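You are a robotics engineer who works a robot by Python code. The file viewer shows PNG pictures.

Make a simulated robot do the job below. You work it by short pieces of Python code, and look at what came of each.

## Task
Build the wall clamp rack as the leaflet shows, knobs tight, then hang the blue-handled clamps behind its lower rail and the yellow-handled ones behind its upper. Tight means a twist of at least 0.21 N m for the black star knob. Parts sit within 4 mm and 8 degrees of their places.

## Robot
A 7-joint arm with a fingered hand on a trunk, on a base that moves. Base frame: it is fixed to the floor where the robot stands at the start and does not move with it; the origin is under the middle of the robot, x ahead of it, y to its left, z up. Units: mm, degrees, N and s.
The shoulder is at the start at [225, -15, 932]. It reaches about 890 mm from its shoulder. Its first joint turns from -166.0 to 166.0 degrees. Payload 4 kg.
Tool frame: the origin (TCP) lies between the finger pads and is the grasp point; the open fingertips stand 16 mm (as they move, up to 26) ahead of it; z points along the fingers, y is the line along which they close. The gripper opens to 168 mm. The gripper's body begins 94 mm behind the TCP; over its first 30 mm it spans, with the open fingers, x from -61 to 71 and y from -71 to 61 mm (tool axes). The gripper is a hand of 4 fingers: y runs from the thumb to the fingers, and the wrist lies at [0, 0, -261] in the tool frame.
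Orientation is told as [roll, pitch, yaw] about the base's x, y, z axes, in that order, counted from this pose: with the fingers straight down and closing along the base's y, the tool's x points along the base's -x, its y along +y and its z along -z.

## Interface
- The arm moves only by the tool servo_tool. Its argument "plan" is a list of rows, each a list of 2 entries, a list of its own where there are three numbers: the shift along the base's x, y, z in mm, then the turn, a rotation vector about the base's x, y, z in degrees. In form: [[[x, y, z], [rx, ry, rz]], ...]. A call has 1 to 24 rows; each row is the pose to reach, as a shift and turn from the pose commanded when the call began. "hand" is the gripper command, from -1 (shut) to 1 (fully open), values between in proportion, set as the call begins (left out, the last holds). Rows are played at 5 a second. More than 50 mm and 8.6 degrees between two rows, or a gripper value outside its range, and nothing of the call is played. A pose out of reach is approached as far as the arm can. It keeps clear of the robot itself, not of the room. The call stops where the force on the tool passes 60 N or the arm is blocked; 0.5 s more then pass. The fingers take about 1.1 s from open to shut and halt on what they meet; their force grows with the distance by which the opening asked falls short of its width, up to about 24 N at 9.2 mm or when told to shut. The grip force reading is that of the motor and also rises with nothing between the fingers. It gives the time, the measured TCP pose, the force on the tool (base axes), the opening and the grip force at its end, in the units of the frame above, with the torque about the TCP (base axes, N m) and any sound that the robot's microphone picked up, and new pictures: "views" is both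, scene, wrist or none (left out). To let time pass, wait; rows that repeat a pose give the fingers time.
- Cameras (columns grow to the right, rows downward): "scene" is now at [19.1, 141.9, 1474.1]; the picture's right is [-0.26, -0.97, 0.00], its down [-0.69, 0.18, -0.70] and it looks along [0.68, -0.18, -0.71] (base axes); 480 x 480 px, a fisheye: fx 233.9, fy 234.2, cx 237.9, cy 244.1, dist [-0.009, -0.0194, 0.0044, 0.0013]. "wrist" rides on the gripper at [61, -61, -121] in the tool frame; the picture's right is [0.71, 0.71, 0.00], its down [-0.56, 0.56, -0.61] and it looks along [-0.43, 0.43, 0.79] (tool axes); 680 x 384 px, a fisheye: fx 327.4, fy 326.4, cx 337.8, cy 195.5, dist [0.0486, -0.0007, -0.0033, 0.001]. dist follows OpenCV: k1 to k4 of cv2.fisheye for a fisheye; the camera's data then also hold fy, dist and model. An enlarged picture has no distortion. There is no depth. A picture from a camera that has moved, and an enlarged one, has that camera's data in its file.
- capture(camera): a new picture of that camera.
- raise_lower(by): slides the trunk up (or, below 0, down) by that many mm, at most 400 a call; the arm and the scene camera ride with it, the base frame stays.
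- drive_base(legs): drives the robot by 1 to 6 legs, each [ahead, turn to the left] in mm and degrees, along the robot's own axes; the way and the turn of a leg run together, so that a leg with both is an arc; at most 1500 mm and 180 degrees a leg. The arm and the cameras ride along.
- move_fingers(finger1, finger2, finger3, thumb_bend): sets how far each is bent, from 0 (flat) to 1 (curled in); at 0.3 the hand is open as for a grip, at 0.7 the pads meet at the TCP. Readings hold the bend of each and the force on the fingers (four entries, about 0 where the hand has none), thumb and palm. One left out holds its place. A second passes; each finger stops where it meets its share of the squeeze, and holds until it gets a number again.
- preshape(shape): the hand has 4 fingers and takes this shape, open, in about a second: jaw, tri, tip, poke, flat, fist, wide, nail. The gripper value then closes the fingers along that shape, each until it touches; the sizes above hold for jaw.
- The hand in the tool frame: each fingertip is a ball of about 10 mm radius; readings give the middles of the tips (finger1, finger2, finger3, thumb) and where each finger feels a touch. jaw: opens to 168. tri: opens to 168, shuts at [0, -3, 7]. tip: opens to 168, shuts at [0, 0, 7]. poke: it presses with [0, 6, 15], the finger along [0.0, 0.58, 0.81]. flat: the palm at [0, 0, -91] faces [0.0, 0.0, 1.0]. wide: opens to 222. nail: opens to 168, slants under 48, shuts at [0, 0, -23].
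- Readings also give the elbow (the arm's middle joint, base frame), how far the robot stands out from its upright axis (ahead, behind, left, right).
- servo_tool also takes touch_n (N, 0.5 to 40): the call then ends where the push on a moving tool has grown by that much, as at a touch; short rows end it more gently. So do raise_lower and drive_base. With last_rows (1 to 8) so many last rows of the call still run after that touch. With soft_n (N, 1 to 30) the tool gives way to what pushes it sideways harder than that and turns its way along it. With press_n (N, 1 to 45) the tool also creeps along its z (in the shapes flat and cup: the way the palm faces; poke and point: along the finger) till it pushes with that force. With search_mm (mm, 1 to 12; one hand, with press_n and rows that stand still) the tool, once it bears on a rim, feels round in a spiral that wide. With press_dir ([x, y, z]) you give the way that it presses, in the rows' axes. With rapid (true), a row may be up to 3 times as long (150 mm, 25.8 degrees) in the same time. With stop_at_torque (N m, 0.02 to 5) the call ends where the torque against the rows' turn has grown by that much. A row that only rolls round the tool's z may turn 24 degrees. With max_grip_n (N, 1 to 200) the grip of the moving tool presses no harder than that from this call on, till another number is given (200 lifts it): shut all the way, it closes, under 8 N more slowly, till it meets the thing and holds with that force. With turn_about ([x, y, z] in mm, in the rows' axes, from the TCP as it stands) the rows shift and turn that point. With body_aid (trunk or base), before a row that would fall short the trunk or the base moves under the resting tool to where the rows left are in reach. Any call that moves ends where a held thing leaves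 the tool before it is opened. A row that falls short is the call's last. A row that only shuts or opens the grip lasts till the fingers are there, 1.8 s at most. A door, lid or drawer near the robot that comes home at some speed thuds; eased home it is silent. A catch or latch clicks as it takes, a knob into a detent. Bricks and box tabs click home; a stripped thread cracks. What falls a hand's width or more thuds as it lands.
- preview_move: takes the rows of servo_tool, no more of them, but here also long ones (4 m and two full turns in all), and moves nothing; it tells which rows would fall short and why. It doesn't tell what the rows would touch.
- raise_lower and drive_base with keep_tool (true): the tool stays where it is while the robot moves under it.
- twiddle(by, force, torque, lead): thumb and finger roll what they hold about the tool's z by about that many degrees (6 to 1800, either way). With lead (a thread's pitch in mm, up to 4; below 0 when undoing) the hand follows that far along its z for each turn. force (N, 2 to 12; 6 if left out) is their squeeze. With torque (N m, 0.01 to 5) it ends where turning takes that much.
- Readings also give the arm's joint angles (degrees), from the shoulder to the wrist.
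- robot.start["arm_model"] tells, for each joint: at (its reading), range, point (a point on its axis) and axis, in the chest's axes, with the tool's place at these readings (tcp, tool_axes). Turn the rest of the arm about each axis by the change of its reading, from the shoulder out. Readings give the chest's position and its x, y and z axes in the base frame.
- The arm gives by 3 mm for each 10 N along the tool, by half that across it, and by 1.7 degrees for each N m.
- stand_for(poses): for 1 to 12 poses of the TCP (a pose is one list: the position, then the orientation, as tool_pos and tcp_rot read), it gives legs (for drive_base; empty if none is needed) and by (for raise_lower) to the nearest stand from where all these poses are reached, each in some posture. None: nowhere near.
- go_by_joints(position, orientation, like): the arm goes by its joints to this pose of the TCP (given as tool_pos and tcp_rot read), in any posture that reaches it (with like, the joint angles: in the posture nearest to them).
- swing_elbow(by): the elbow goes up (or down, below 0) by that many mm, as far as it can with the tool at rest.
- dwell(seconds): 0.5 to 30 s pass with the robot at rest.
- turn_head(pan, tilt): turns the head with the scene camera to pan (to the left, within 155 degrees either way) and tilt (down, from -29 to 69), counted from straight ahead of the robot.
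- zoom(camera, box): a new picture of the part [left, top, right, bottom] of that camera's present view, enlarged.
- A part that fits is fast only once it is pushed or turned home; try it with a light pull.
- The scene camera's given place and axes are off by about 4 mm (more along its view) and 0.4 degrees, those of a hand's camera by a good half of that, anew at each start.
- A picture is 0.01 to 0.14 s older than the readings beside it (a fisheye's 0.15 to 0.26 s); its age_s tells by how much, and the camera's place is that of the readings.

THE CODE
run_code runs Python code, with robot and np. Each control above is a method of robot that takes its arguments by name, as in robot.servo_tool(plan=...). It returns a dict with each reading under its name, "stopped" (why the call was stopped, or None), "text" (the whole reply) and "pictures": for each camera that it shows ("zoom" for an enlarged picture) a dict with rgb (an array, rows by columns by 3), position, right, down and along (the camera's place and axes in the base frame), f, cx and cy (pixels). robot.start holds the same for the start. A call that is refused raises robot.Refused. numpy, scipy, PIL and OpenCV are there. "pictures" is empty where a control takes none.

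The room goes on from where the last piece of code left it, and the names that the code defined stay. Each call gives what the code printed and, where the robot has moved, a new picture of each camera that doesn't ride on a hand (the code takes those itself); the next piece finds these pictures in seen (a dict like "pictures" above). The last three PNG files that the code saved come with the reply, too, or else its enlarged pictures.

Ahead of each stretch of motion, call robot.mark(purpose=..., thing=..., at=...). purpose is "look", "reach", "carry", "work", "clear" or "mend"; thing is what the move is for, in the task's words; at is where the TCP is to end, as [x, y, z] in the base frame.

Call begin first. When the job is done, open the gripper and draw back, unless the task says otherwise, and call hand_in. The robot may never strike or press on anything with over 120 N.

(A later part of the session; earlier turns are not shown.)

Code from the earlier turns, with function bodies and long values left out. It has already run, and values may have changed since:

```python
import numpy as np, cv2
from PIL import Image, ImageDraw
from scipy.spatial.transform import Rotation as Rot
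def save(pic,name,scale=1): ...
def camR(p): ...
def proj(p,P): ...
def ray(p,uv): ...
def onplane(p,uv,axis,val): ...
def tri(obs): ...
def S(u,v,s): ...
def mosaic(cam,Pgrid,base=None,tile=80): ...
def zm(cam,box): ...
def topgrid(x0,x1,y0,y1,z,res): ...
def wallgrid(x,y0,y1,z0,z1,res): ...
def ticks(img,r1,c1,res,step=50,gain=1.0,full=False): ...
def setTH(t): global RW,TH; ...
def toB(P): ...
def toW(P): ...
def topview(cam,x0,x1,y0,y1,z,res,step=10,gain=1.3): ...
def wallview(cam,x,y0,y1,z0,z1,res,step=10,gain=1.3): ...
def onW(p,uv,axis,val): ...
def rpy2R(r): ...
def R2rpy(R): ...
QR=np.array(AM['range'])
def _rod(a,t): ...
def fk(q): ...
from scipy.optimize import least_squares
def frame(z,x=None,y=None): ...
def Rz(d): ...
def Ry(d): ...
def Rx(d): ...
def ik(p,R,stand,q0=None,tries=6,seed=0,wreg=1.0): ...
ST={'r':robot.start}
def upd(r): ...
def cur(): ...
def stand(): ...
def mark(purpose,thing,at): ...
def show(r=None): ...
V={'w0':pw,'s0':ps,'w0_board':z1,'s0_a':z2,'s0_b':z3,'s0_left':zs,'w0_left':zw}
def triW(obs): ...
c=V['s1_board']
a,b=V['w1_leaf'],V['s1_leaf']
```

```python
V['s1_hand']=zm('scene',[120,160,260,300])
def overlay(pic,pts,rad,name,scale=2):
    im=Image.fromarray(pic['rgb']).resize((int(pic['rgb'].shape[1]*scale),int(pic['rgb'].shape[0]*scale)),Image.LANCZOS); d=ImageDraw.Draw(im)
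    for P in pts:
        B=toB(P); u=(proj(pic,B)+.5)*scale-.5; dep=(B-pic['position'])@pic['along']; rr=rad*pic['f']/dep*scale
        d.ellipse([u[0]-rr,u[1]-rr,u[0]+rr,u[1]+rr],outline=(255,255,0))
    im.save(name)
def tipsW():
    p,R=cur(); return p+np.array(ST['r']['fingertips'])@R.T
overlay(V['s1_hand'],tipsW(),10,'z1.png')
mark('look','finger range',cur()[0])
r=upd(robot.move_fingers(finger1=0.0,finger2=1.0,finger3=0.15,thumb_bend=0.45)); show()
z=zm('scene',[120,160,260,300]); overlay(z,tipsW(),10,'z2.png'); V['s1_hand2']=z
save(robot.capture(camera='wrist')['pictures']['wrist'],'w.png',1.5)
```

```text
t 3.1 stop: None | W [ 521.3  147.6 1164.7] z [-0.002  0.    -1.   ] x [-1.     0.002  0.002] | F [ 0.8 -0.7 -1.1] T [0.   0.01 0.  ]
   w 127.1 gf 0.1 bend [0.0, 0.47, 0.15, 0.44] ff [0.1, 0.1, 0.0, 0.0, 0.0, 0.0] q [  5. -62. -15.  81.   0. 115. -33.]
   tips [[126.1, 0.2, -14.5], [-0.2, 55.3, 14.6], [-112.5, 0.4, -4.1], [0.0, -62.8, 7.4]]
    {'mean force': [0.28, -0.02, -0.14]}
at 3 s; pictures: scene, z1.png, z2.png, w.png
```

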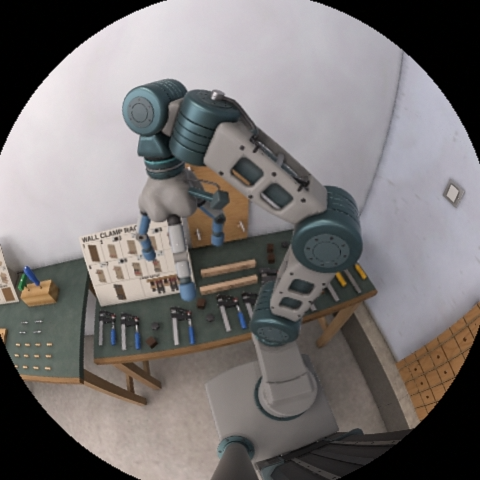

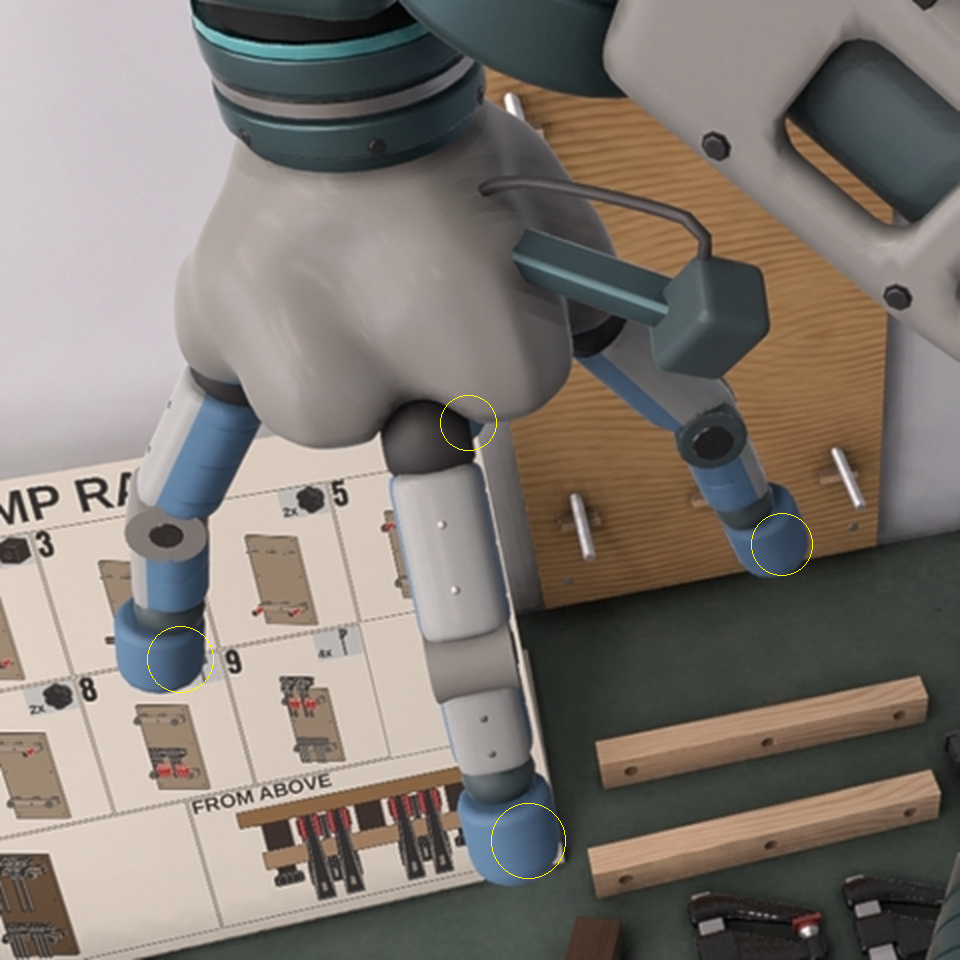

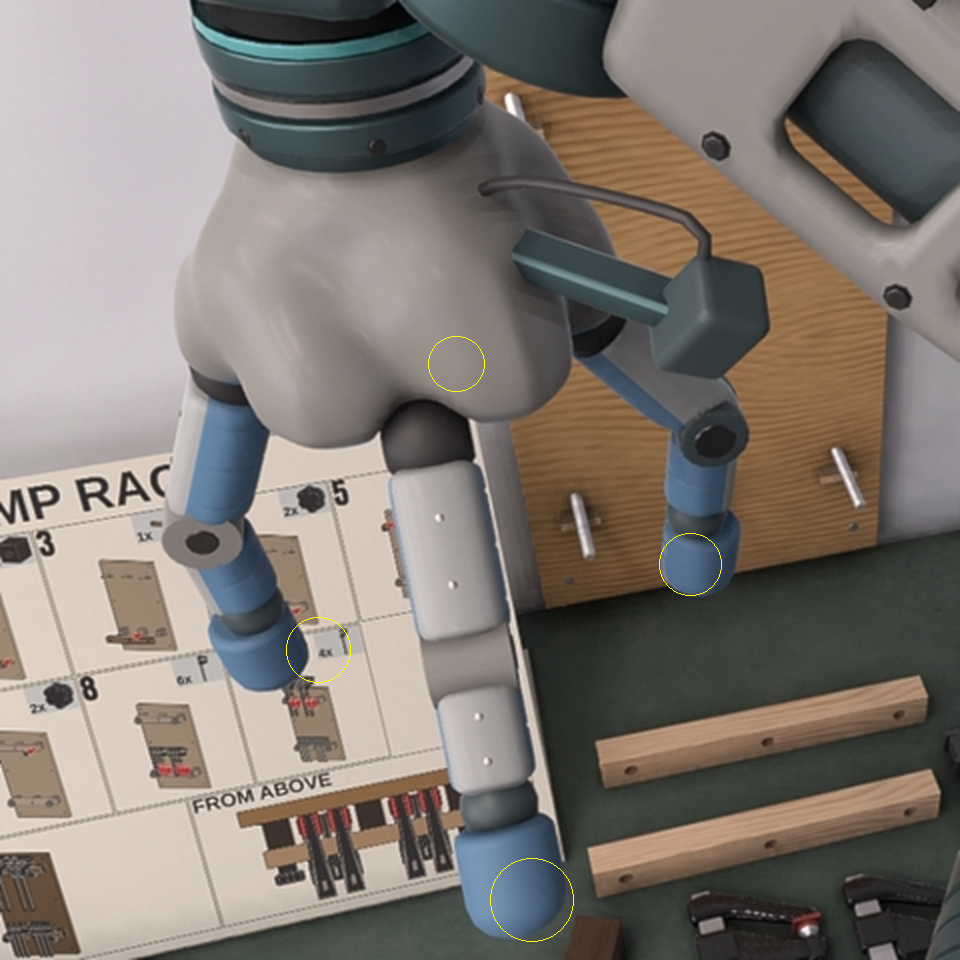

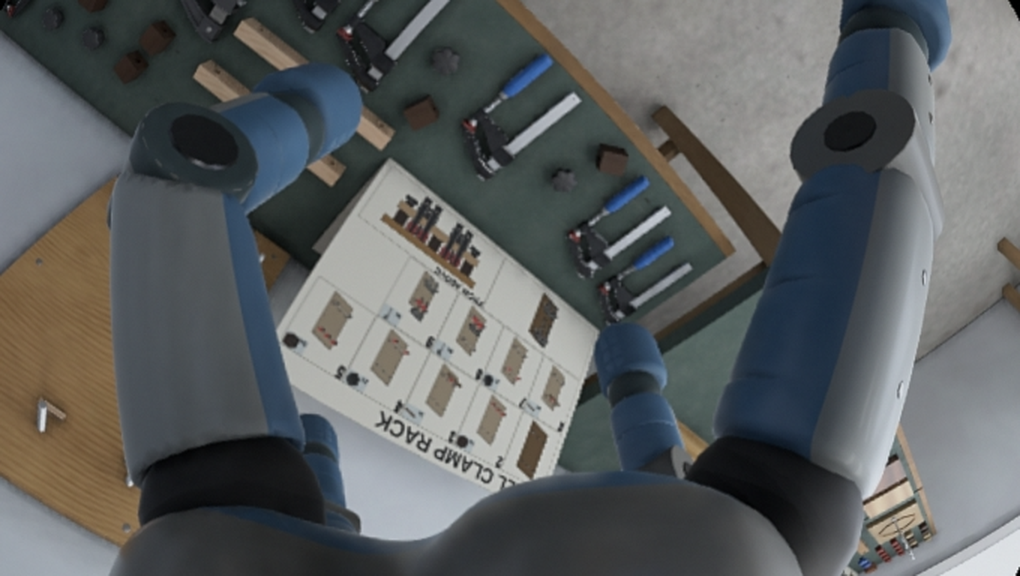

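```python
r=upd(robot.dwell(seconds=0.5)); show()
z=zm('scene',[120,160,260,300]); overlay(z,tipsW(),10,'z2.png'); V['s1_hand2']=z
save(robot.capture(camera='wrist')['pictures']['wrist'],'w.png',1.5)
```

```text
t 3.6 stop: None | W [ 521.3  147.6 1164.7] z [-0.002  0.    -1.   ] x [-1.     0.002  0.002] | F [ 0.5  0.1 -0.3] T [ 0.06  0.   -0.02]
   w 124.9 gf 0.1 bend [0.05, 0.58, 0.15, 0.45] ff [0.0, 0.0, 0.0, 0.1, 0.0, 0.1] q [  5. -62. -15.  81.   0. 115. -33.]
   tips [[124.0, 0.2, -12.9], [-0.3, 33.2, 11.2], [-112.5, 0.4, -4.1], [0.0, -61.4, 6.1]]
    {'mean force': [-0.03, -0.17, 0.03]}
at 4 s; pictures: scene, z2.png, w.png
```

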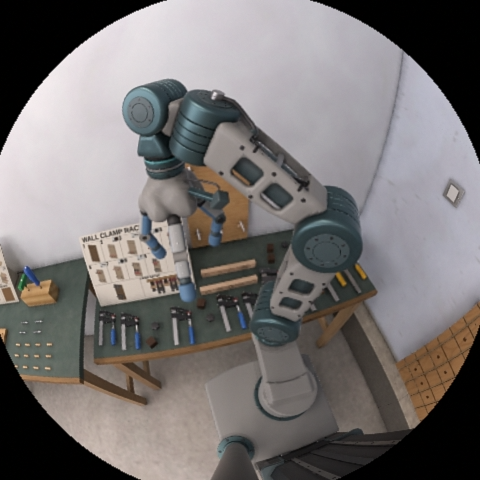

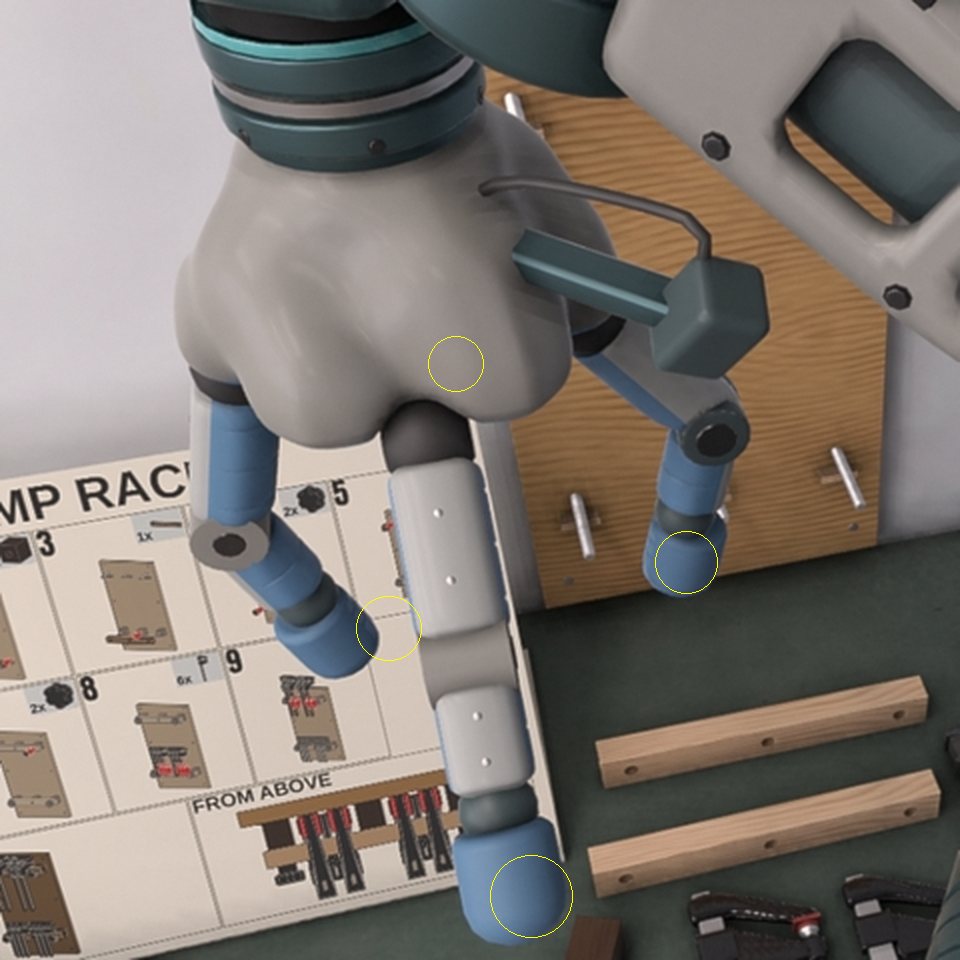

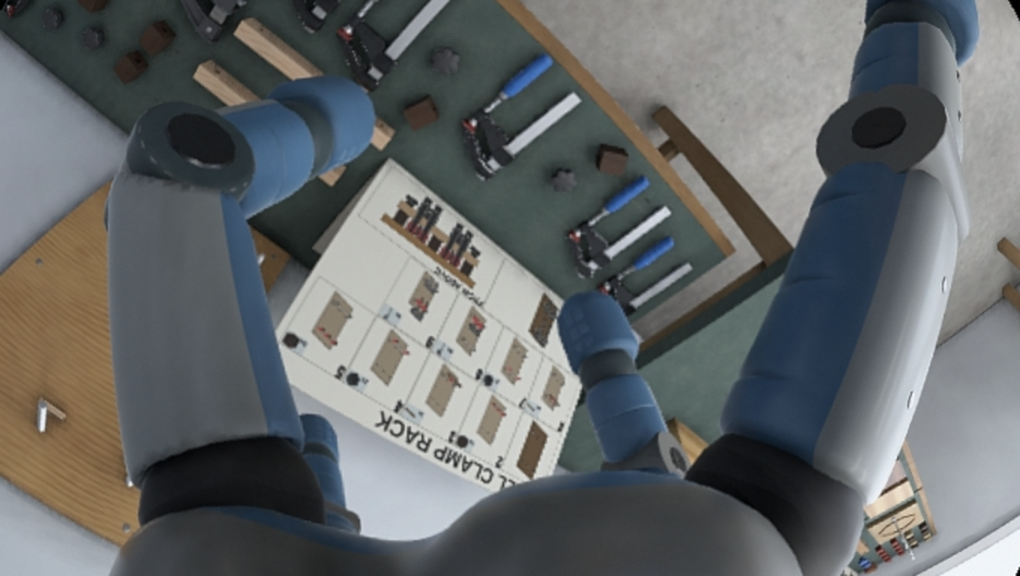

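```python
FT=[]
for i in range(5):
    r=upd(robot.dwell(seconds=0.5)); FT.append((r['bend'][1],r['fingertips'][1])); print(r['bend'],r['fingertips'])
    if r['bend'][1]>0.99: break
z=zm('scene',[120,160,260,300]); overlay(z,tipsW(),10,'z2.png'); V['s1_hand2']=z
save(robot.capture(camera='wrist')['pictures']['wrist'],'w.png',1.5)
```

```text
[0.0, 0.69, 0.15, 0.45] [[127.8, -0.2, -15.2], [-0.2, 12.6, 4.0], [-112.5, 0.4, -4.1], [0.0, -61.4, 6.1]]
[0.0, 0.78, 0.15, 0.45] [[127.8, -0.2, -15.2], [0.2, -5.3, -8.2], [-112.5, 0.4, -4.1], [0.0, -61.4, 6.1]]
[0.0, 0.87, 0.15, 0.45] [[127.8, -0.2, -15.2], [0.2, -19.6, -22.4], [-112.5, 0.4, -4.1], [0.0, -61.4, 6.1]]
[0.0, 0.91, 0.15, 0.45] [[127.8, -0.2, -15.2], [-0.2, -24.5, -31.7], [-112.5, 0.4, -4.1], [0.0, -61.4, 6.1]]
[0.0, 0.95, 0.15, 0.45] [[127.8, -0.2, -15.2], [0.2, -25.2, -38.2], [-112.5, 0.4, -4.1], [0.0, -61.4, 6.1]]
at 6 s; pictures: scene, z2.png, w.png
```

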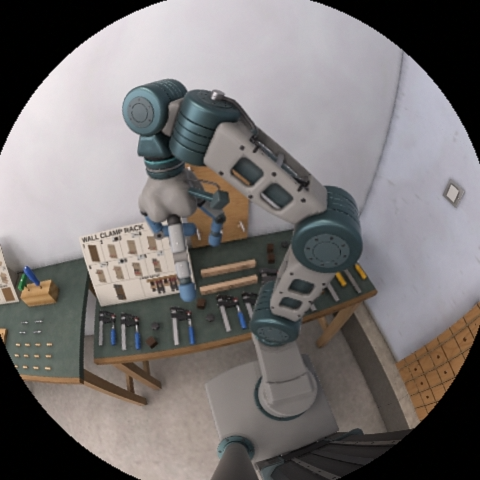

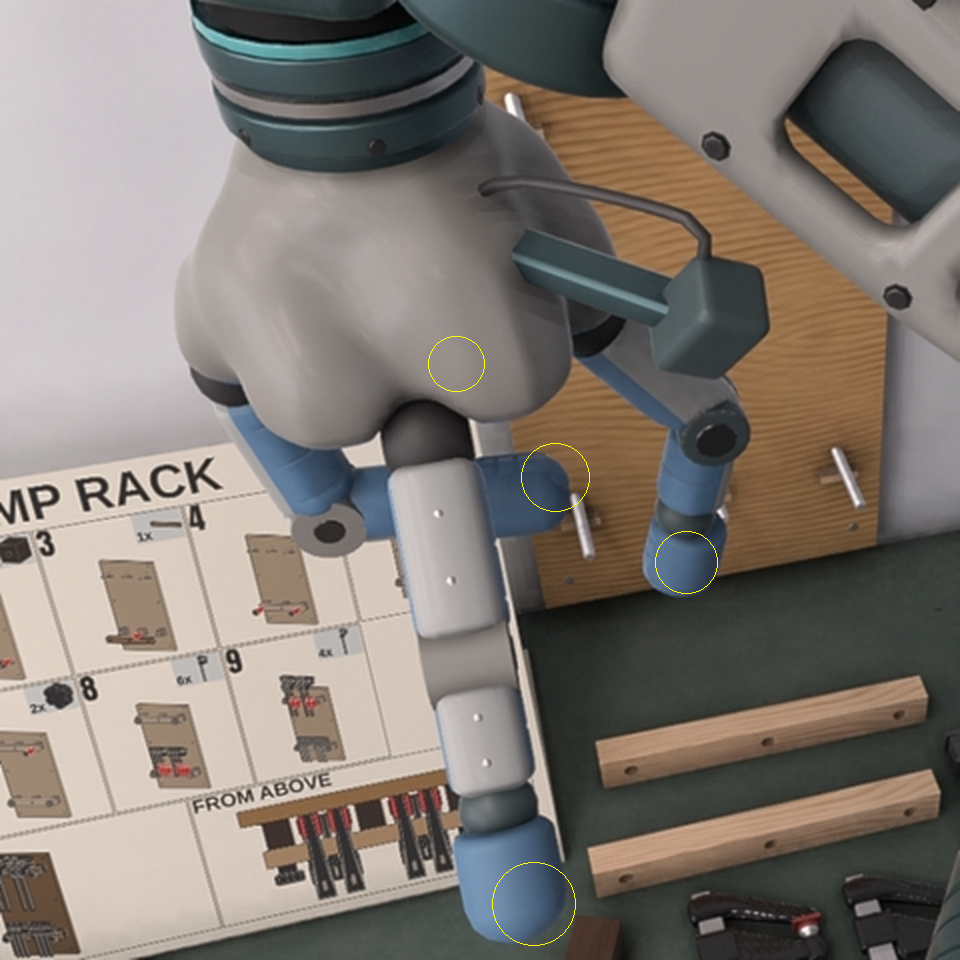

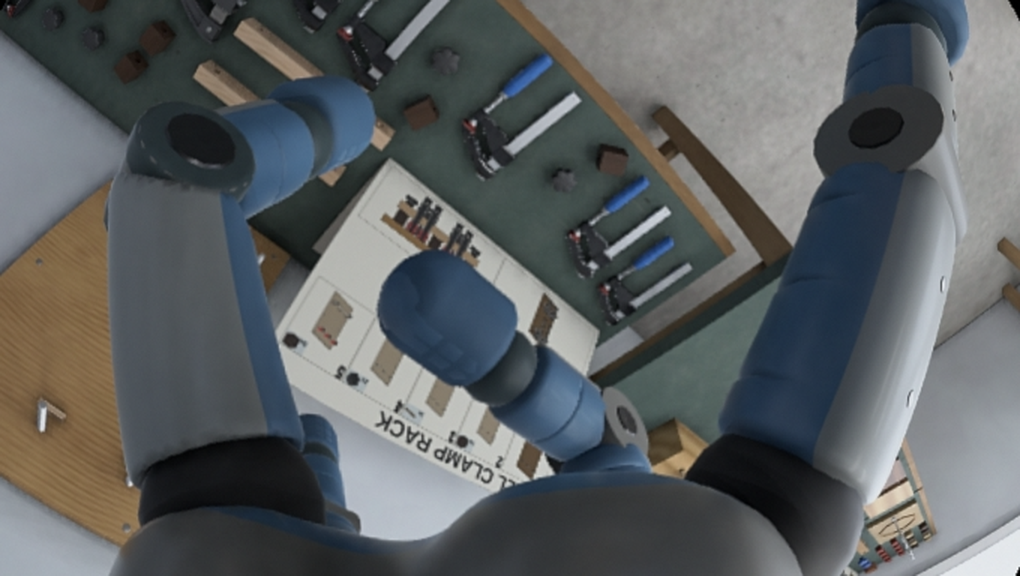

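```python
src7=r'''
from scipy.spatial.transform import Slerp
from scipy.ndimage import gaussian_filter1d
def path(wps,v=44,w=7.6,start=None,blend=25,ease=True):
    """wps: list of (p,R) in W. Returns list of poses, one for each row."""
    p0,Ra=start if start is not None else cur()
    P=[np.array(p0,float)]; Q=[Ra]
    for p,R in wps:
        p=np.array(p,float); R=Q[-1] if R is None else R
        a,A=P[-1],Q[-1]; rv=Rot.from_matrix(R@A.T).as_rotvec()
        n=int(max(np.linalg.norm(p-a),np.degrees(np.linalg.norm(rv))*v/w,1))+1
        for k in range(1,n+1):
            P.append(a+(p-a)*k/n); Q.append(Rot.from_rotvec(rv*k/n).as_matrix()@A)
    P=np.array(P); q=Rot.from_matrix(np.array(Q)).as_quat()
    for i in range(1,len(q)):
        if q[i]@q[i-1]<0: q[i]*=-1
    if len(wps)>1 and blend>0:
        def sm(X):
            m=min(len(X)-1,int(4*blend/2)+1)
            E=np.vstack([2*X[0]-X[m:0:-1],X,2*X[-1]-X[-2:-m-2:-1]])
            return gaussian_filter1d(E,blend/2,axis=0,mode='nearest')[m:m+len(X)]
        Pe,qe=P[[0,-1]].copy(),q[[0,-1]].copy()
        P=sm(P); q=sm(q); q/=np.linalg.norm(q,axis=1)[:,None]; P[[0,-1]]=Pe; q[[0,-1]]=qe
    Rr=Rot.from_quat(q)
    ds=np.maximum(np.linalg.norm(np.diff(P,axis=0),axis=1)/v,np.degrees((Rr[1:]*Rr[:-1].inv()).magnitude())/w)+1e-9
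    s=np.r_[0,np.cumsum(ds)]; L=s[-1]
    if ease:
        n=max(1,int(np.ceil(L)))
        while True:
            wt=np.minimum(1,np.minimum((np.arange(n)+1)*0.5,(n-np.arange(n))*0.4))
            if wt.sum()>=L: break
            n+=1
    else:
        n=max(1,int(np.ceil(L-1e-6))); wt=np.ones(n)
    t=np.clip(np.cumsum(wt)/wt.sum()*L,0,L)
    sl=Slerp(s,Rr)
    return [(np.array([np.interp(x,s,P[:,k]) for k in range(3)]),sl(x).as_matrix()) for x in t]
def rows_of(poses,start):
    p0,Ra=start
    return [[toB(p-p0).round(3).tolist(),toB(Rot.from_matrix(R@Ra.T).as_rotvec(degrees=True)).round(3).tolist()] for p,R in poses]
def preview(wps,**k):
    ps_=path(wps,**k); st=max(1,int(np.ceil(len(ps_)/24))); sub=ps_[::-1][::st][::-1]
    r=robot.preview_move(plan=rows_of(sub,cur())); print(len(ps_),'rows;',r['text'][:600]); return r
def go(wps,v=44,w=7.6,blend=25,ease=True,start=None,hold=0,quiet=False,**kw):
    start=start or cur()
    poses=path(wps,v=v,w=w,start=start,blend=blend,ease=ease); poses+= [poses[-1]]*hold
    nch=int(np.ceil(len(poses)/24)); per=int(np.ceil(len(poses)/nch))
    for i in range(0,len(poses),per):
        ch=poses[i:i+per]
        r=upd(robot.servo_tool(plan=rows_of(ch,start),**kw)); kw.pop('hand',None)
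        start=ch[-1]
        if r['stopped']: break
    ST['cmd']=start if not r['stopped'] else None
    if not quiet:
        show(); p,R=cur(); print('   err',(p-poses[-1][0]).round(1),'deg',Rot.from_matrix(R@poses[-1][1].T).as_rotvec(degrees=True).round(1))
    return r
def look(cam,P,half,base=None):
    """enlarged picture centred on W point P, about +-half mm"""
    base=base or robot.capture(camera=cam)['pictures'][cam]
    B=toB(P); uv=proj(base,B); h=max(half/np.linalg.norm(B-base['position'])*base['f'],20)
    H,W=base['rgb'].shape[:2]
    box=[max(0,uv[0]-h),max(0,uv[1]-h),min(W,uv[0]+h),min(H,uv[1]+h)]
    z=zm(cam,box); z['tool']=cur(); z['cam']=cam; return z
'''
open('h.py','a').write(src7); exec(src7)
a=look('wrist',(650,142,715),45); b=look('scene',(650,145,715),45)
V['S2_w1']=a; V['S2_s1']=b
save(np.hstack([a['rgb'],cv2.resize(b['rgb'],(680,680),interpolation=cv2.INTER_CUBIC)]),'z1.png')
```

```text
at 6 s; pictures: z1.png
```

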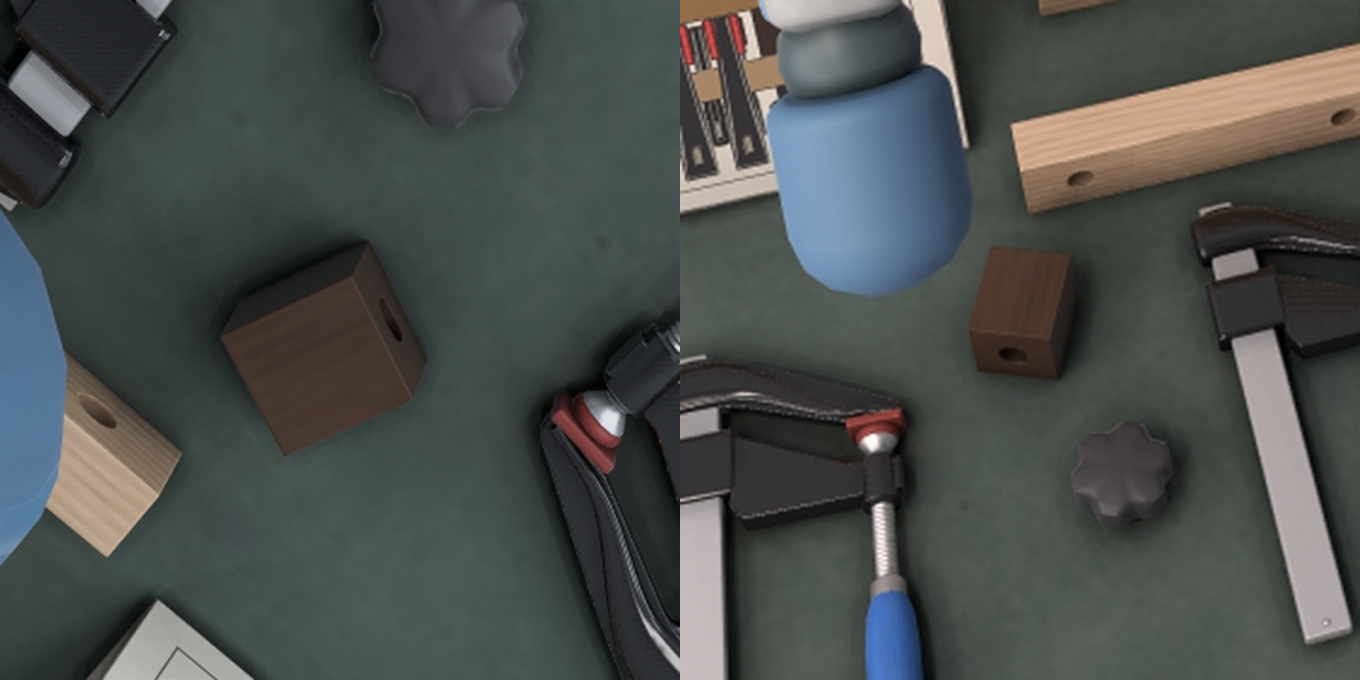

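```python
src8=r'''
from scipy.ndimage import map_coordinates
def box_edges(dims,holes=(),hr=4.6):
    """edges as (points, normals of the two faces); local x is the hole axis"""
    h=np.array(dims)/2; E=[]
    for ax in range(3):
        o=[i for i in range(3) if i!=ax]
        for s1 in(-1,1):
            for s2 in(-1,1):
                n=14 if dims[ax]<60 else 50
                P=np.zeros((n,3)); P[:,ax]=np.linspace(-.88,.88,n)*h[ax]; P[:,o[0]]=s1*h[o[0]]; P[:,o[1]]=s2*h[o[1]]
                T=np.zeros((n,3)); T[:,ax]=1
                E.append((P,T,[np.eye(3)[o[0]]*s1,np.eye(3)[o[1]]*s2]))
    for y in holes:
        for s in(-1,1):
            a=np.linspace(0,2*np.pi,16,endpoint=False)
            E.append((np.c_[np.full(16,s*h[0]),y+hr*np.cos(a),hr*np.sin(a)],np.c_[0*a,-np.sin(a),np.cos(a)],[np.array([s,0,0.])]))
    return E
def vis_pts(E,p,R,pic,thr=0.06):
    c=R.T@(toW(pic['position'])-p); idx=[]; k=0
    for P,T,N in E:
        d=c-P.mean(0); d/=np.linalg.norm(d)
        if max(n@d for n in N)>thr: idx+=list(range(k,k+len(P)))
        k+=len(P)
    return np.array(idx)
def edgefit(pics,model,x0,ranges=(12,6,3,3),prior=None,mask=None):
    """model(x)->(E,p,R)"""
    x=np.array(x0,float)
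    ims=[cv2.GaussianBlur(np.log(pic['rgb'].astype('f4')+12),(0,0),1.2) for pic in pics]
    for rg in ranges:
        E,p,R=model(x); obs=[]
        P=np.vstack([e[0] for e in E]); T=np.vstack([e[1] for e in E])
        for pic,im in zip(pics,ims):
            idx=vis_pts(E,p,R,pic); Wp=p+P[idx]@R.T
            u=proj(pic,toB(Wp)); t=proj(pic,toB(Wp+0.1*T[idx]@R.T))-u; t/=np.linalg.norm(t,axis=1)[:,None]+1e-9
            n=np.c_[-t[:,1],t[:,0]]; s=np.arange(-rg-1,rg+1.01,0.5)
            g=0
            for o in(-2,0,2):
                Q=u[:,None]+n[:,None]*s[None,:,None]+t[:,None]*o
                g=g+np.stack([map_coordinates(im[...,c],[Q[...,1],Q[...,0]],order=1,mode='nearest') for c in range(3)],-1)
            g=np.linalg.norm(g[:,4:]-g[:,:-4],axis=-1)/3; ss=s[2:-2]
            k=np.argmax(g*np.exp(-(ss/rg)**2*0.5),1); gm=g[np.arange(len(k)),k]
            H,W=im.shape[:2]; ok=(gm>0.03)&(u[:,0]>3)&(u[:,0]<W-4)&(u[:,1]>3)&(u[:,1]<H-4)
            if mask is not None: ok&=mask(pic,u)
            obs.append((pic,idx[ok],(u+n*ss[k][:,None])[ok],n[ok]))
        def res(y):
            E,p,R=model(y); P=np.vstack([e[0] for e in E])
            r=[((proj(pic,toB(p+P[i]@R.T))-q)*n).sum(1) for pic,i,q,n in obs]
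            if prior is not None: r.append(prior(y))
            return np.concatenate(r)
        o=least_squares(res,x,loss='soft_l1' if rg>4 else 'cauchy',f_scale=1.0); x=o.x
    return x,float(np.median(np.abs(o.fun))),len(o.fun)
def draw(pic,E,p,R,col=(255,255,0),img=None):
    im=np.clip(pic['rgb']*1.4,0,255).astype('u1') if img is None else img
    P=np.vstack([e[0] for e in E]); idx=vis_pts(E,p,R,pic,0)
    for u in proj(pic,toB(p+P[idx]@R.T)):
        if abs(u).max()<5000: cv2.circle(im,(int(round(u[0]*8)),int(round(u[1]*8))),8,col,-1,cv2.LINE_AA,3)
    return im
def row(imgs,h=560): return np.hstack([cv2.resize(i,(int(i.shape[1]*h/i.shape[0]),h),interpolation=cv2.INTER_AREA if i.shape[0]>h else cv2.INTER_CUBIC) for i in imgs])
def finger_mask(pic,u):
    im=cv2.GaussianBlur(pic['rgb'].astype('f4'),(0,0),2); m=(im[...,2]>1.25*im[...,0]+8)&(im[...,2]>1.1*im[...,1])
    m=cv2.dilate(m.astype('u1'),np.ones((13,13),'u1'))
    H,W=m.shape; return m[np.clip(u[:,1].round().astype(int),0,H-1),np.clip(u[:,0].round().astype(int),0,W-1)]==0
'''
open('h.py','a').write(src8); exec(src8)
ZT=701
top=onW(a,np.array([[221,336],[354,273],[413,399],[285,455]]),2,ZT+28); print(top)
def mdl(x): return box_edges(x[3:6],[0],x[6]),np.array([x[0],x[1],ZT+x[5]/2]),Rz(x[2])
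c=top.mean(0); d=top[0]+top[3]-top[1]-top[2]
x,e,n=edgefit([a],mdl,[c[0],c[1],np.degrees(np.arctan2(d[1],d[0])),32,28,28,4.6]); print(x.round(2).tolist(),e,n)
i1=draw(a,*mdl(x))
x2,e,n=edgefit([b],mdl,x+[0,7,0,0,0,0,0]); print(x2.round(2).tolist(),e,n)
save(row([i1,draw(b,*mdl(x2))]),'z1.png')
```

```text
[[662.2 120.  729. ]
 [632.1 132.  729. ]
 [643.5 157.6 729. ]
 [672.7 145.4 729. ]]
[653.09, 138.74, -22.31, 32.03, 27.7, 27.6, 4.58] 0.45850290977772223 142
[657.59, 145.72, -21.01, 32.11, 27.15, 26.29, 4.37] 0.3833395117647461 142
at 6 s; pictures: z1.png
```

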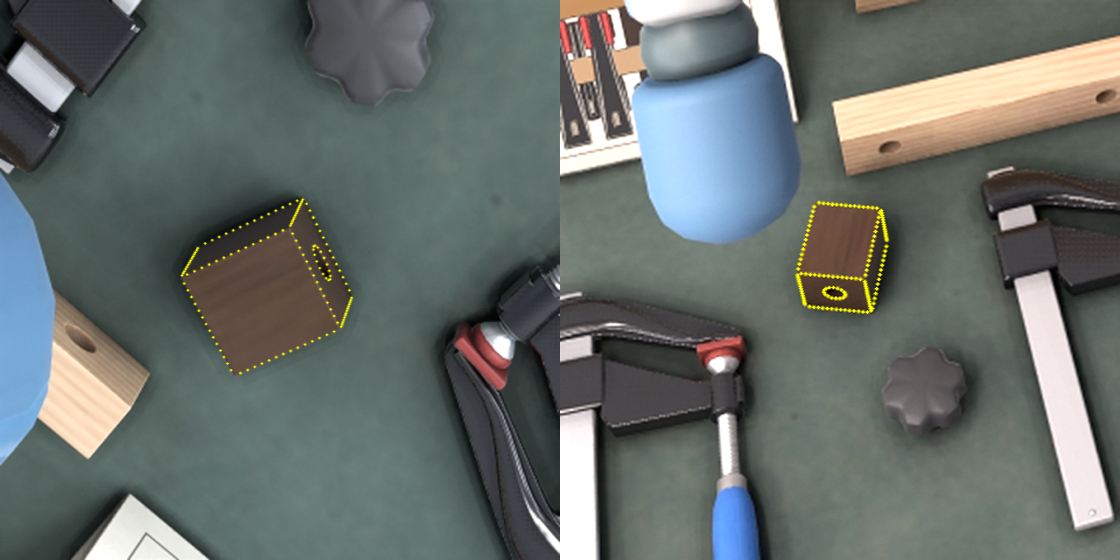

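```python
def Rtilt(g,yaw=0): 
    g=np.radians(g); return Rz(yaw)@frame((np.sin(g),0,-np.cos(g)),y=(0,1,0))
S2=np.array([653.1,138.7,715.]); yaw=-22.3
Rg=Rtilt(35,yaw); Pp=S2+Rz(yaw)@[-7,0,0]; Tg=Pp-9*Rg[:,2]
pre=Tg-80*Rg[:,2]+[0,0,10]
r=preview([(pre,Rg)]); print(r.keys())
r=preview([(pre,Rg),(Tg,Rg)])
print(ik(pre,Rg,stand(),q0=ST['r']['joint angles']), ik(Tg,Rg,stand(),q0=ST['r']['joint angles']))
```

```text
10 rows; would fall short: row 5, 6, 7, 8, 9, 10 (row 5: joint 2, 5 at its end (1 is at the shoulder); short by 12.0 mm and 1.0 degrees; another posture of the arm reaches the last pose; with body_aid the robot looks for a place from which the rows are in reach)
fingertips at the last pose, as now bent (base frame): [[462.0, 270.0, 738.0], [543.0, 223.0, 831.0], [658.0, 219.0, 867.0], [559.0, 181.0, 794.0]]
dict_keys(['stopped', 'text', 'would fall short', 'fingertips at the last pose, as now bent (base frame)', 'pictures'])
12 rows; would fall short: row 5, 6, 7, 8, 9, 10, 11, 12 (row 5: joint 2, 5 at its end (1 is at the shoulder); short by 12.0 mm and 1.0 degrees; another posture of the arm reaches the last pose; with body_aid the robot looks for a place from which the rows are in reach)
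fingertips at the last pose, as now bent (base frame): [[507.0, 258.0, 662.0], [588.0, 212.0, 755.0], [703.0, 208.0, 791.0], [603.0, 169.0, 718.0]]
(np.float64(19.48260256939659), array([  22.5, -108.8,   25.2,  127.5,   40.2,   32.5,   -2.2])) (np.float64(22.338980814497035), array([-104.1,   89.1,   38.4,  124.7,   20.7,  -11.5,  -53.9]))
at 6 s; pictures: scene
```

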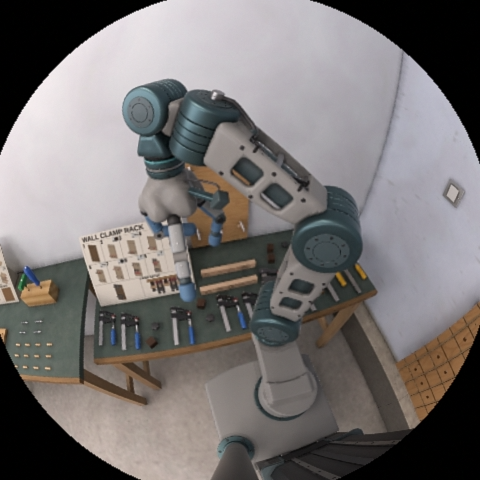

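```python
for g in (35,30):
    Rg=Rtilt(g,yaw); Tg=Pp-9*Rg[:,2]
    pre=Tg+[-15,6,85]
    for via in [((680,140,1000),Rtilt(10,-5)),((720,100,1000),Rtilt(20,-10))]:
        print(g,via[0]); r=preview([via,(pre,Rg),(Tg,Rg)])
```

```text
35 (680, 140, 1000)
13 rows; would fall short: row 9, 10, 11, 12, 13 (row 9: joint 4, 5 at its end (1 is at the shoulder); short by 46.0 mm and 7.0 degrees; another posture of the arm reaches the last pose; with body_aid the robot looks for a place from which the rows are in reach)
fingertips at the last pose, as now bent (base frame): [[507.0, 258.0, 662.0], [588.0, 212.0, 755.0], [703.0, 208.0, 791.0], [603.0, 169.0, 718.0]]
35 (720, 100, 1000)
15 rows; would fall short: row 9, 10, 11, 12, 13, 14, 15 (row 9: joint 4, 5 at its end (1 is at the shoulder); short by 19.0 mm and 2.0 degrees; another posture of the arm reaches the last pose; with body_aid the robot looks for a place from which the rows are in reach)
fingertips at the last pose, as now bent (base frame): [[507.0, 258.0, 662.0], [588.0, 212.0, 755.0], [703.0, 208.0, 791.0], [603.0, 169.0, 718.0]]
30 (680, 140, 1000)
13 rows; would fall short: row 9, 10, 11, 12, 13 (row 9: joint 4, 5 at its end (1 is at the shoulder); short by 35.0 mm and 5.0 degrees; another posture of the arm reaches the last pose; with body_aid the robot looks for a place from which the rows are in reach)
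fingertips at the last pose, as now bent (base frame): [[502.0, 259.0, 673.0], [591.0, 211.0, 757.0], [709.0, 206.0, 784.0], [604.0, 169.0, 718.0]]
30 (720, 100, 1000)
15 rows; would fall short: row 9, 10, 11, 12, 13, 14, 15 (row 9: joint 4, 5 at its end (1 is at the shoulder); short by 7.0 mm and 1.0 degrees; another posture of the arm reaches the last pose; with body_aid the robot looks for a place from which the rows are in reach)
fingertips at the last pose, as now bent (base frame): [[502.0, 259.0, 673.0], [591.0, 211.0, 757.0], [709.0, 206.0, 784.0], [604.0, 169.0, 718.0]]
at 6 s; pictures: scene
```

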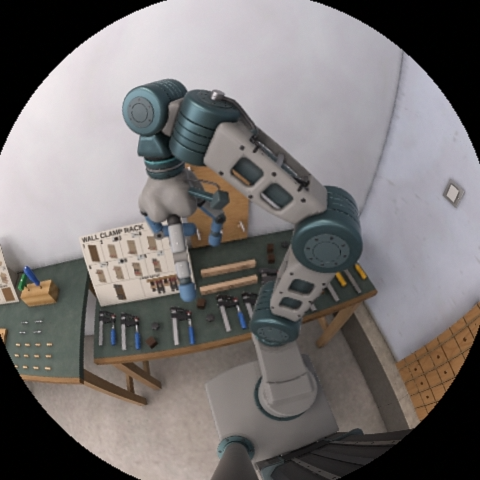

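```python
src9=r'''
def ikfix(p,R,st,j1,q0):
    Rc=Rz(st[2]); pc=Rc.T@(np.array(p,float)-[st[0],st[1],st[3]]); Rr=Rc.T@R
    q=np.array(q0,float); q[0]=j1
    for it in range(40):
        a,b,P,A=fk(q); e=np.r_[pc-a,Rot.from_matrix(Rr@b.T).as_rotvec()*300]
        if np.linalg.norm(e)<0.3: return q
        J=np.vstack([np.cross(A,a-P).T,A.T*300])[:,1:]
        d=np.degrees(np.linalg.solve(J.T@J+100*np.eye(6),J.T@e)); q[1:]+=d*min(1,20/abs(d).max())
    return None
def margin(q): return float(np.min(np.minimum(q-QR[:,0],QR[:,1]-q)))
def family(p,R,st,js=range(-120,121,20)):
    out=[]
    w=np.array(p)-261*R[:,2]; Rc=Rz(st[2]); w=Rc.T@(w-[st[0],st[1],st[3]])
    for j1 in js:
        sh=np.array([60+166*np.cos(np.radians(j1)),-166*np.sin(np.radians(j1))]); d=w[:2]-sh
        hd=-np.degrees(np.arctan2(d[1],d[0])); best=None
        for dj in (0,-15,15):
          for j7 in (-90,60):
            q=ikfix(p,R,st,j1,[j1,(hd-j1+dj+180)%360-180,35,100,0,20,j7])
            if q is not None:
                q[6]=(q[6]+180)%360-180
                if best is None or margin(q)>margin(best): best=q
                break
          if best is not None and margin(best)>0: break
        out.append(best)
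    return out
def famstr(p,R,st): return ' '.join('%4s'%('-' if q is None else int(margin(q))) for q in family(p,R,st))
'''
open('h.py','a').write(src9); exec(src9)
T={'S2pre':(Tg+[-15,6,85],Rtilt(35,-22)),'S2':(Tg,Rtilt(35,-22)),'S1':((530,352,722),Rtilt(35,-55)),'S1b':((530,352,722),Rtilt(35,125)),'S3':((785,-185,722),Rtilt(30,-10)),'S5':((800,-310,722),Rtilt(35,-10)),'S6':((790,-535,722),Rtilt(35,0)),
 'lR pre':((840,-97,830),Rtilt(35)),'lR':((915,-97,824),Rtilt(75)),'lL pre':((840,93,830),Rtilt(35,10)),'lL':((915,93,824),Rtilt(75,10)),'uR pre':((840,-97,1125),Rtilt(35)),'uR':((915,-97,1120),Rtilt(75))}
print(' '*8,' '.join('%4d'%j for j in range(-120,121,20)))
for st in [(180,-14,0,1012),(180,-14,0,1100),(180,-14,0,900),(80,-14,0,1012)]:
    print(st)
    for n,(p,R) in T.items(): print('%-8s'%n,famstr(p,R,st))
```

```text
-120 -100  -80  -60  -40  -20    0   20   40   60   80  100  120
(180, -14, 0, 1012)
S2pre      28   13    0   -9  -13   -8    2   16   17    1  -12  -25  -38
S2         30   19    6   -4   -8   -4    5   18   20    4   -9  -23  -36
S1         35   41   39   38   45   41    -    -    -    -    -    -    -
S1b         5   -5    2    2   -2   -3    7   16   24   28    -    -    -
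S3          -   -2   13   31   42   27   17   13   17   27   42   31   14
S5          -    -    -   19   38   44   37   28   27   33   46   48   29
S6          -    -    -    -    -    -    -   26   44   47   44    -    -
lR pre      -    4   21   39   38   24   17   16   24   36   42   24    7
lR          -    1   16   33   27   15   10   17   23   35   39   22    6
lL pre      6   23   41   37   24   17   17   24   38   41   22    6    -
lL          2   18   34   36   26   18   17   24   36   37   20    5    -
uR pre      -    -    -    -   18   43   54   54   54   51    -    -    -
uR          -    -   17   34   44   31   23   22   29   41   40   23    6
(180, -14, 0, 1100)
S2pre      30   16    3   -6   -9   -5    5   18   17    2  -11  -25  -38
S2         30   27   15    6    3    6   14   27   20    5   -9  -22  -36
S1         39   45   47   46   52   46    -    -    -    -    -    -    -
S1b         0    0    7    8    3   -6    2   12   20   27    -    -    -
S3          -    -   13   31   49   34   24   21   25   34   49   31   14
S5          -    -    -    -   38   42   41   36   35   41   54   46   29
S6          -    -    -    -    -    -    -    -   33   35   25    -    -
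lR pre      -    5   21   40   38   25   17   17   24   37   42   24    7
lR          -    -   16   33   20    6   -3    -   36   47   39   22    6
lL pre      6   23   41   38   25   18   18   25   38   41   23    6    -
lL          -   17   34   29   14    2   11   21   34   37   20    5    -
uR pre      -    -    -   37   54   46   39   38   45   58   42   23    -
uR          -    2   17   34   35   22   13   13   19   32   40   22    7
(180, -14, 0, 900)
S2pre      32   19    7   -1   -4    0    9   23   15    0  -13  -27    -
S2         30   17    4   -6  -11   -7    2   16   19    4  -10  -24  -37
S1         21   30   34   34   31   13    -    -    -    -    -    -    -
S1b         2    5   -4   -5    0    9   18   26   34   28    -    -    -
S3          -   -3   13   30   41   26   16   12   16   26   41   31   14
S5          -    -    -   18   37   50   35   26   25   31   44   48   29
S6          -    -    -    -    -    -    -    -   43   48   48    -    -
lR pre      -    -   20   39   45   32   25   24   31   44   42   24    -
lR          -    1   17   34   33   19   11    9   16   29   40   22    6
lL pre      -   22   41   45   32   25   25   32   45   40   22    -    -
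lL          2   18   35   32   19   10    9   17   30   38   21    5   -8
uR pre      -    -    -    -    -    -    -   25   22    -    -    -    -
uR          -    -    -   34   43   48   43   42   48   60   40   22    -
(80, -14, 0, 1012)
S2pre      28   39   24   12    5    6   14   28   31   14   -1    -    -
S2         26   45   29   17   10   10   18   31   34   17    0    -    -
S1          -   33   39   40   39   32    -    -    -    -    -    -    -
S1b         -    -   -1   -6   -7   -1    7   17   31    -    -    -    -
S3          -    -    -   38   59   50   40   37   43   56   52   25    -
S5          -    -    -    -   24   54   58   51   52   62   53    -    -
S6          -    -    -    -    -    -    -    -    -    -    -    -    -
lR pre      -    -    -   46   66   50   42   43   52   66   45    -    -
lR          -    -    -   42   47   47   41   40   49   55   43    -    -
lL pre      -    -   43   65   53   44   43   51   67   47    -    -    -
lL          -    -   39   52   52   42   40   47   56   46    -    -    -
uR pre      -    -    -    -    -    -   48   48   42    -    -    -    -
uR          -    -    -   43   54   55   46   46   55   65   44    -    -
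at 6 s; pictures: none, as the robot has not moved
```

```python
Rg=Rtilt(35,yaw); Tg=Pp-9*Rg[:,2]; pre=Tg+[-15,6,85]
mark('reach','spacer',pre)
r=go([((660,130,1030),Rtilt(12,-6))],hand=-0.64)
r=upd(robot.move_fingers(finger1=1.0,finger2=0.57,finger3=0.52,thumb_bend=r['bend'][3]-0.05)); show()
save(robot.capture(camera='wrist')['pictures']['wrist'],'w.png',1.5)
for j1 in (20,30,40): print(ikfix(pre,Rg,stand(),j1,[j1,-105,28,127,45,30,0]),ikfix(Tg,Rg,stand(),j1,[j1,-105,28,127,45,30,0]))
r=preview([(pre,Rg),(Tg,Rg)])
```

```text
t 9.0 stop: None | W [ 659.3  129.7 1031.5] z [ 0.205 -0.026 -0.979] x [-0.973  0.106 -0.206] | F [-0.3  0.5 -0.4] T [-0.01  0.03 -0.01]
   w 32.3 gf 0.1 bend [0.64, 0.64, 0.64, 0.62] ff [0.1, 0.0, 0.1, 0.1, 0.0, 0.0] q [ 52. -88.  32.  48. -85.  98.  36.]
   tips [[22.2, 0.9, 5.6], [0.5, 23.4, 5.7], [-23.3, -0.4, 5.8], [0.2, -24.4, 6.0]]
    {"joints allow a turn about the tool's z of": [190.0, -200.0]}
   err [-0.7 -0.3  1.5] deg [-0.2  0.1 -0.2]
t 10.3 stop: None | W [ 659.2  129.8 1031.8] z [ 0.205 -0.026 -0.979] x [-0.973  0.106 -0.206] | F [ 0.4  1.  -0.2] T [-0.02  0.02  0.01]
   w 31.6 gf 0.1 bend [0.83, 0.56, 0.52, 0.56] ff [0.0, 0.0, 0.0, 0.0, 0.0, 0.0] q [ 52. -88.  32.  48. -85.  98.  36.]
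   tips [[-11.0, -0.1, -15.9], [1.1, 38.6, 7.3], [-47.2, -0.2, 7.1], [0.0, -38.2, 7.2]]
    {'mean force': [0.18, -0.08, 0.26]}
[  20.  -101.1   21.9  130.3   40.1   30.    -6.8] [ 20.  -97.1  39.  128.1  36.   15.9   0. ]
[  30.  -109.8   26.1  122.6   41.3   31.8  -10.3] [  30.  -106.2   41.7  120.7   36.9   19.1   -3.7]
[  40.  -118.    30.5  114.8   42.5   33.4  -14.4] [  40.  -114.6   44.7  113.    37.9   21.9   -7.9]
9 rows; would fall short: row 4, 5, 6, 7, 8, 9 (row 4: joint 4, 5 at its end (1 is at the shoulder); short by 27.0 mm and 3.0 degrees; another posture of the arm reaches the last pose; with body_aid the robot looks for a place from which the rows are in reach)
fingertips at the last pose, as now bent (base frame): [[617.0, 230.0, 741.0], [630.0, 267.0, 716.0], [657.0, 220.0, 743.0], [611.0, 192.0, 716.0]]
at 10 s; pictures: scene, w.png
```

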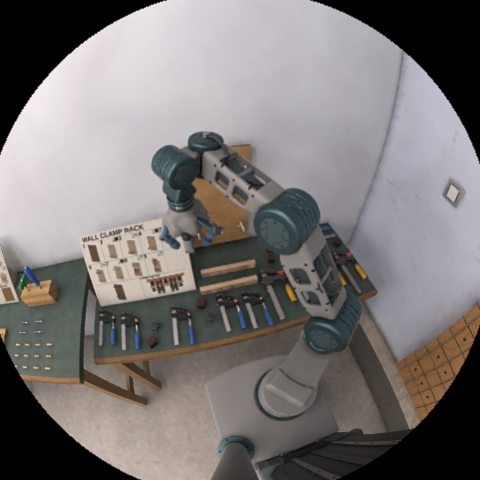

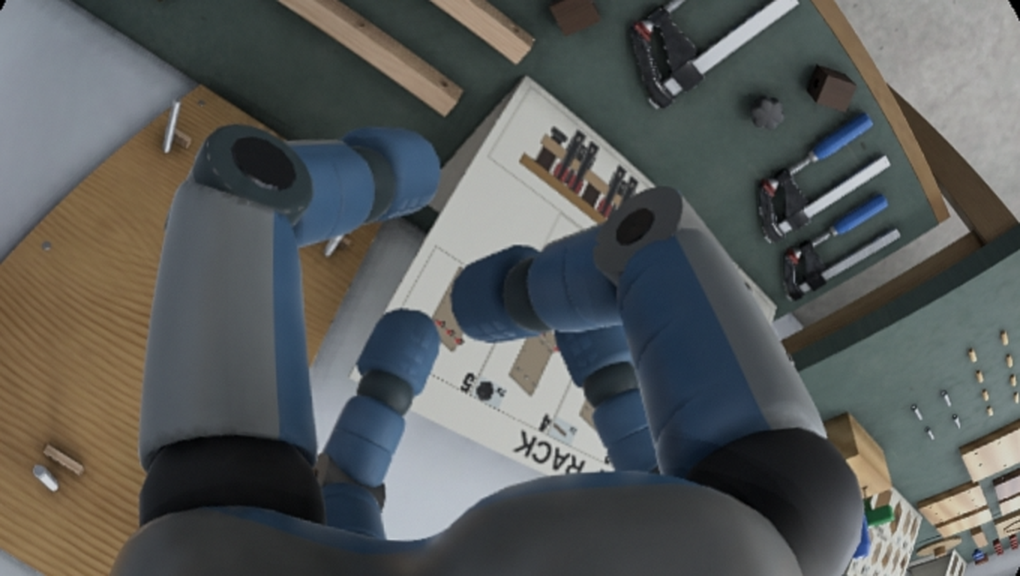

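```python
def triang_view(tag,pts,cam='wrist',half=45):
    for n,P in pts.items():
        try: V[tag+'_'+n]=look(cam,P,half)
        except Exception as e: print(n,e)
triang_view('w2',{'lR':(915,-97,821),'uR':(915,-97,1118),'S1':(535,352,715),'K1':(598,328,715),'S2':(653,139,715)})
save(row([V['w2_lR']['rgb'],V['w2_uR']['rgb'],V['w2_S1']['rgb']],450),'z1.png')
def jpath(q1,q0=None,n=10):
    st=stand(); q0=np.array(ST['r']['joint angles'] if q0 is None else q0)
    for t in np.linspace(0,1,n+1):
        p,R,P,A=fk(q0+(q1-q0)*t); o=np.array([st[0],st[1],st[3]])
        print(round(t,1),(Rz(st[2])@p+o).round(0),np.array2string(Rz(st[2])@R[:,2],precision=2),'wrist',(Rz(st[2])@P[5]+o).round(0))
Tg=Pp-7*Rg[:,2]; pre=Tg+[-15,6,85]
q1=ikfix(pre,Rg,stand(),28,[28,-105,28,127,45,30,0]); jpath(q1)
a=topview('scene',480,1000,-620,0,716,0.6,50); save(a,'m1.png')
```

```text
uR -9.457653341908916 is not a number from 0 to 680
Traceback (most recent call last):
  File "code26", line 7, in <module>
    save(row([V['w2_lR']['rgb'],V['w2_uR']['rgb'],V['w2_S1']['rgb']],450),'z1.png')
                                ~^^^^^^^^^
KeyError: 'w2_uR'
at 10 s; pictures: 146_zoom.png, 148_zoom.png, 150_zoom.png
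```

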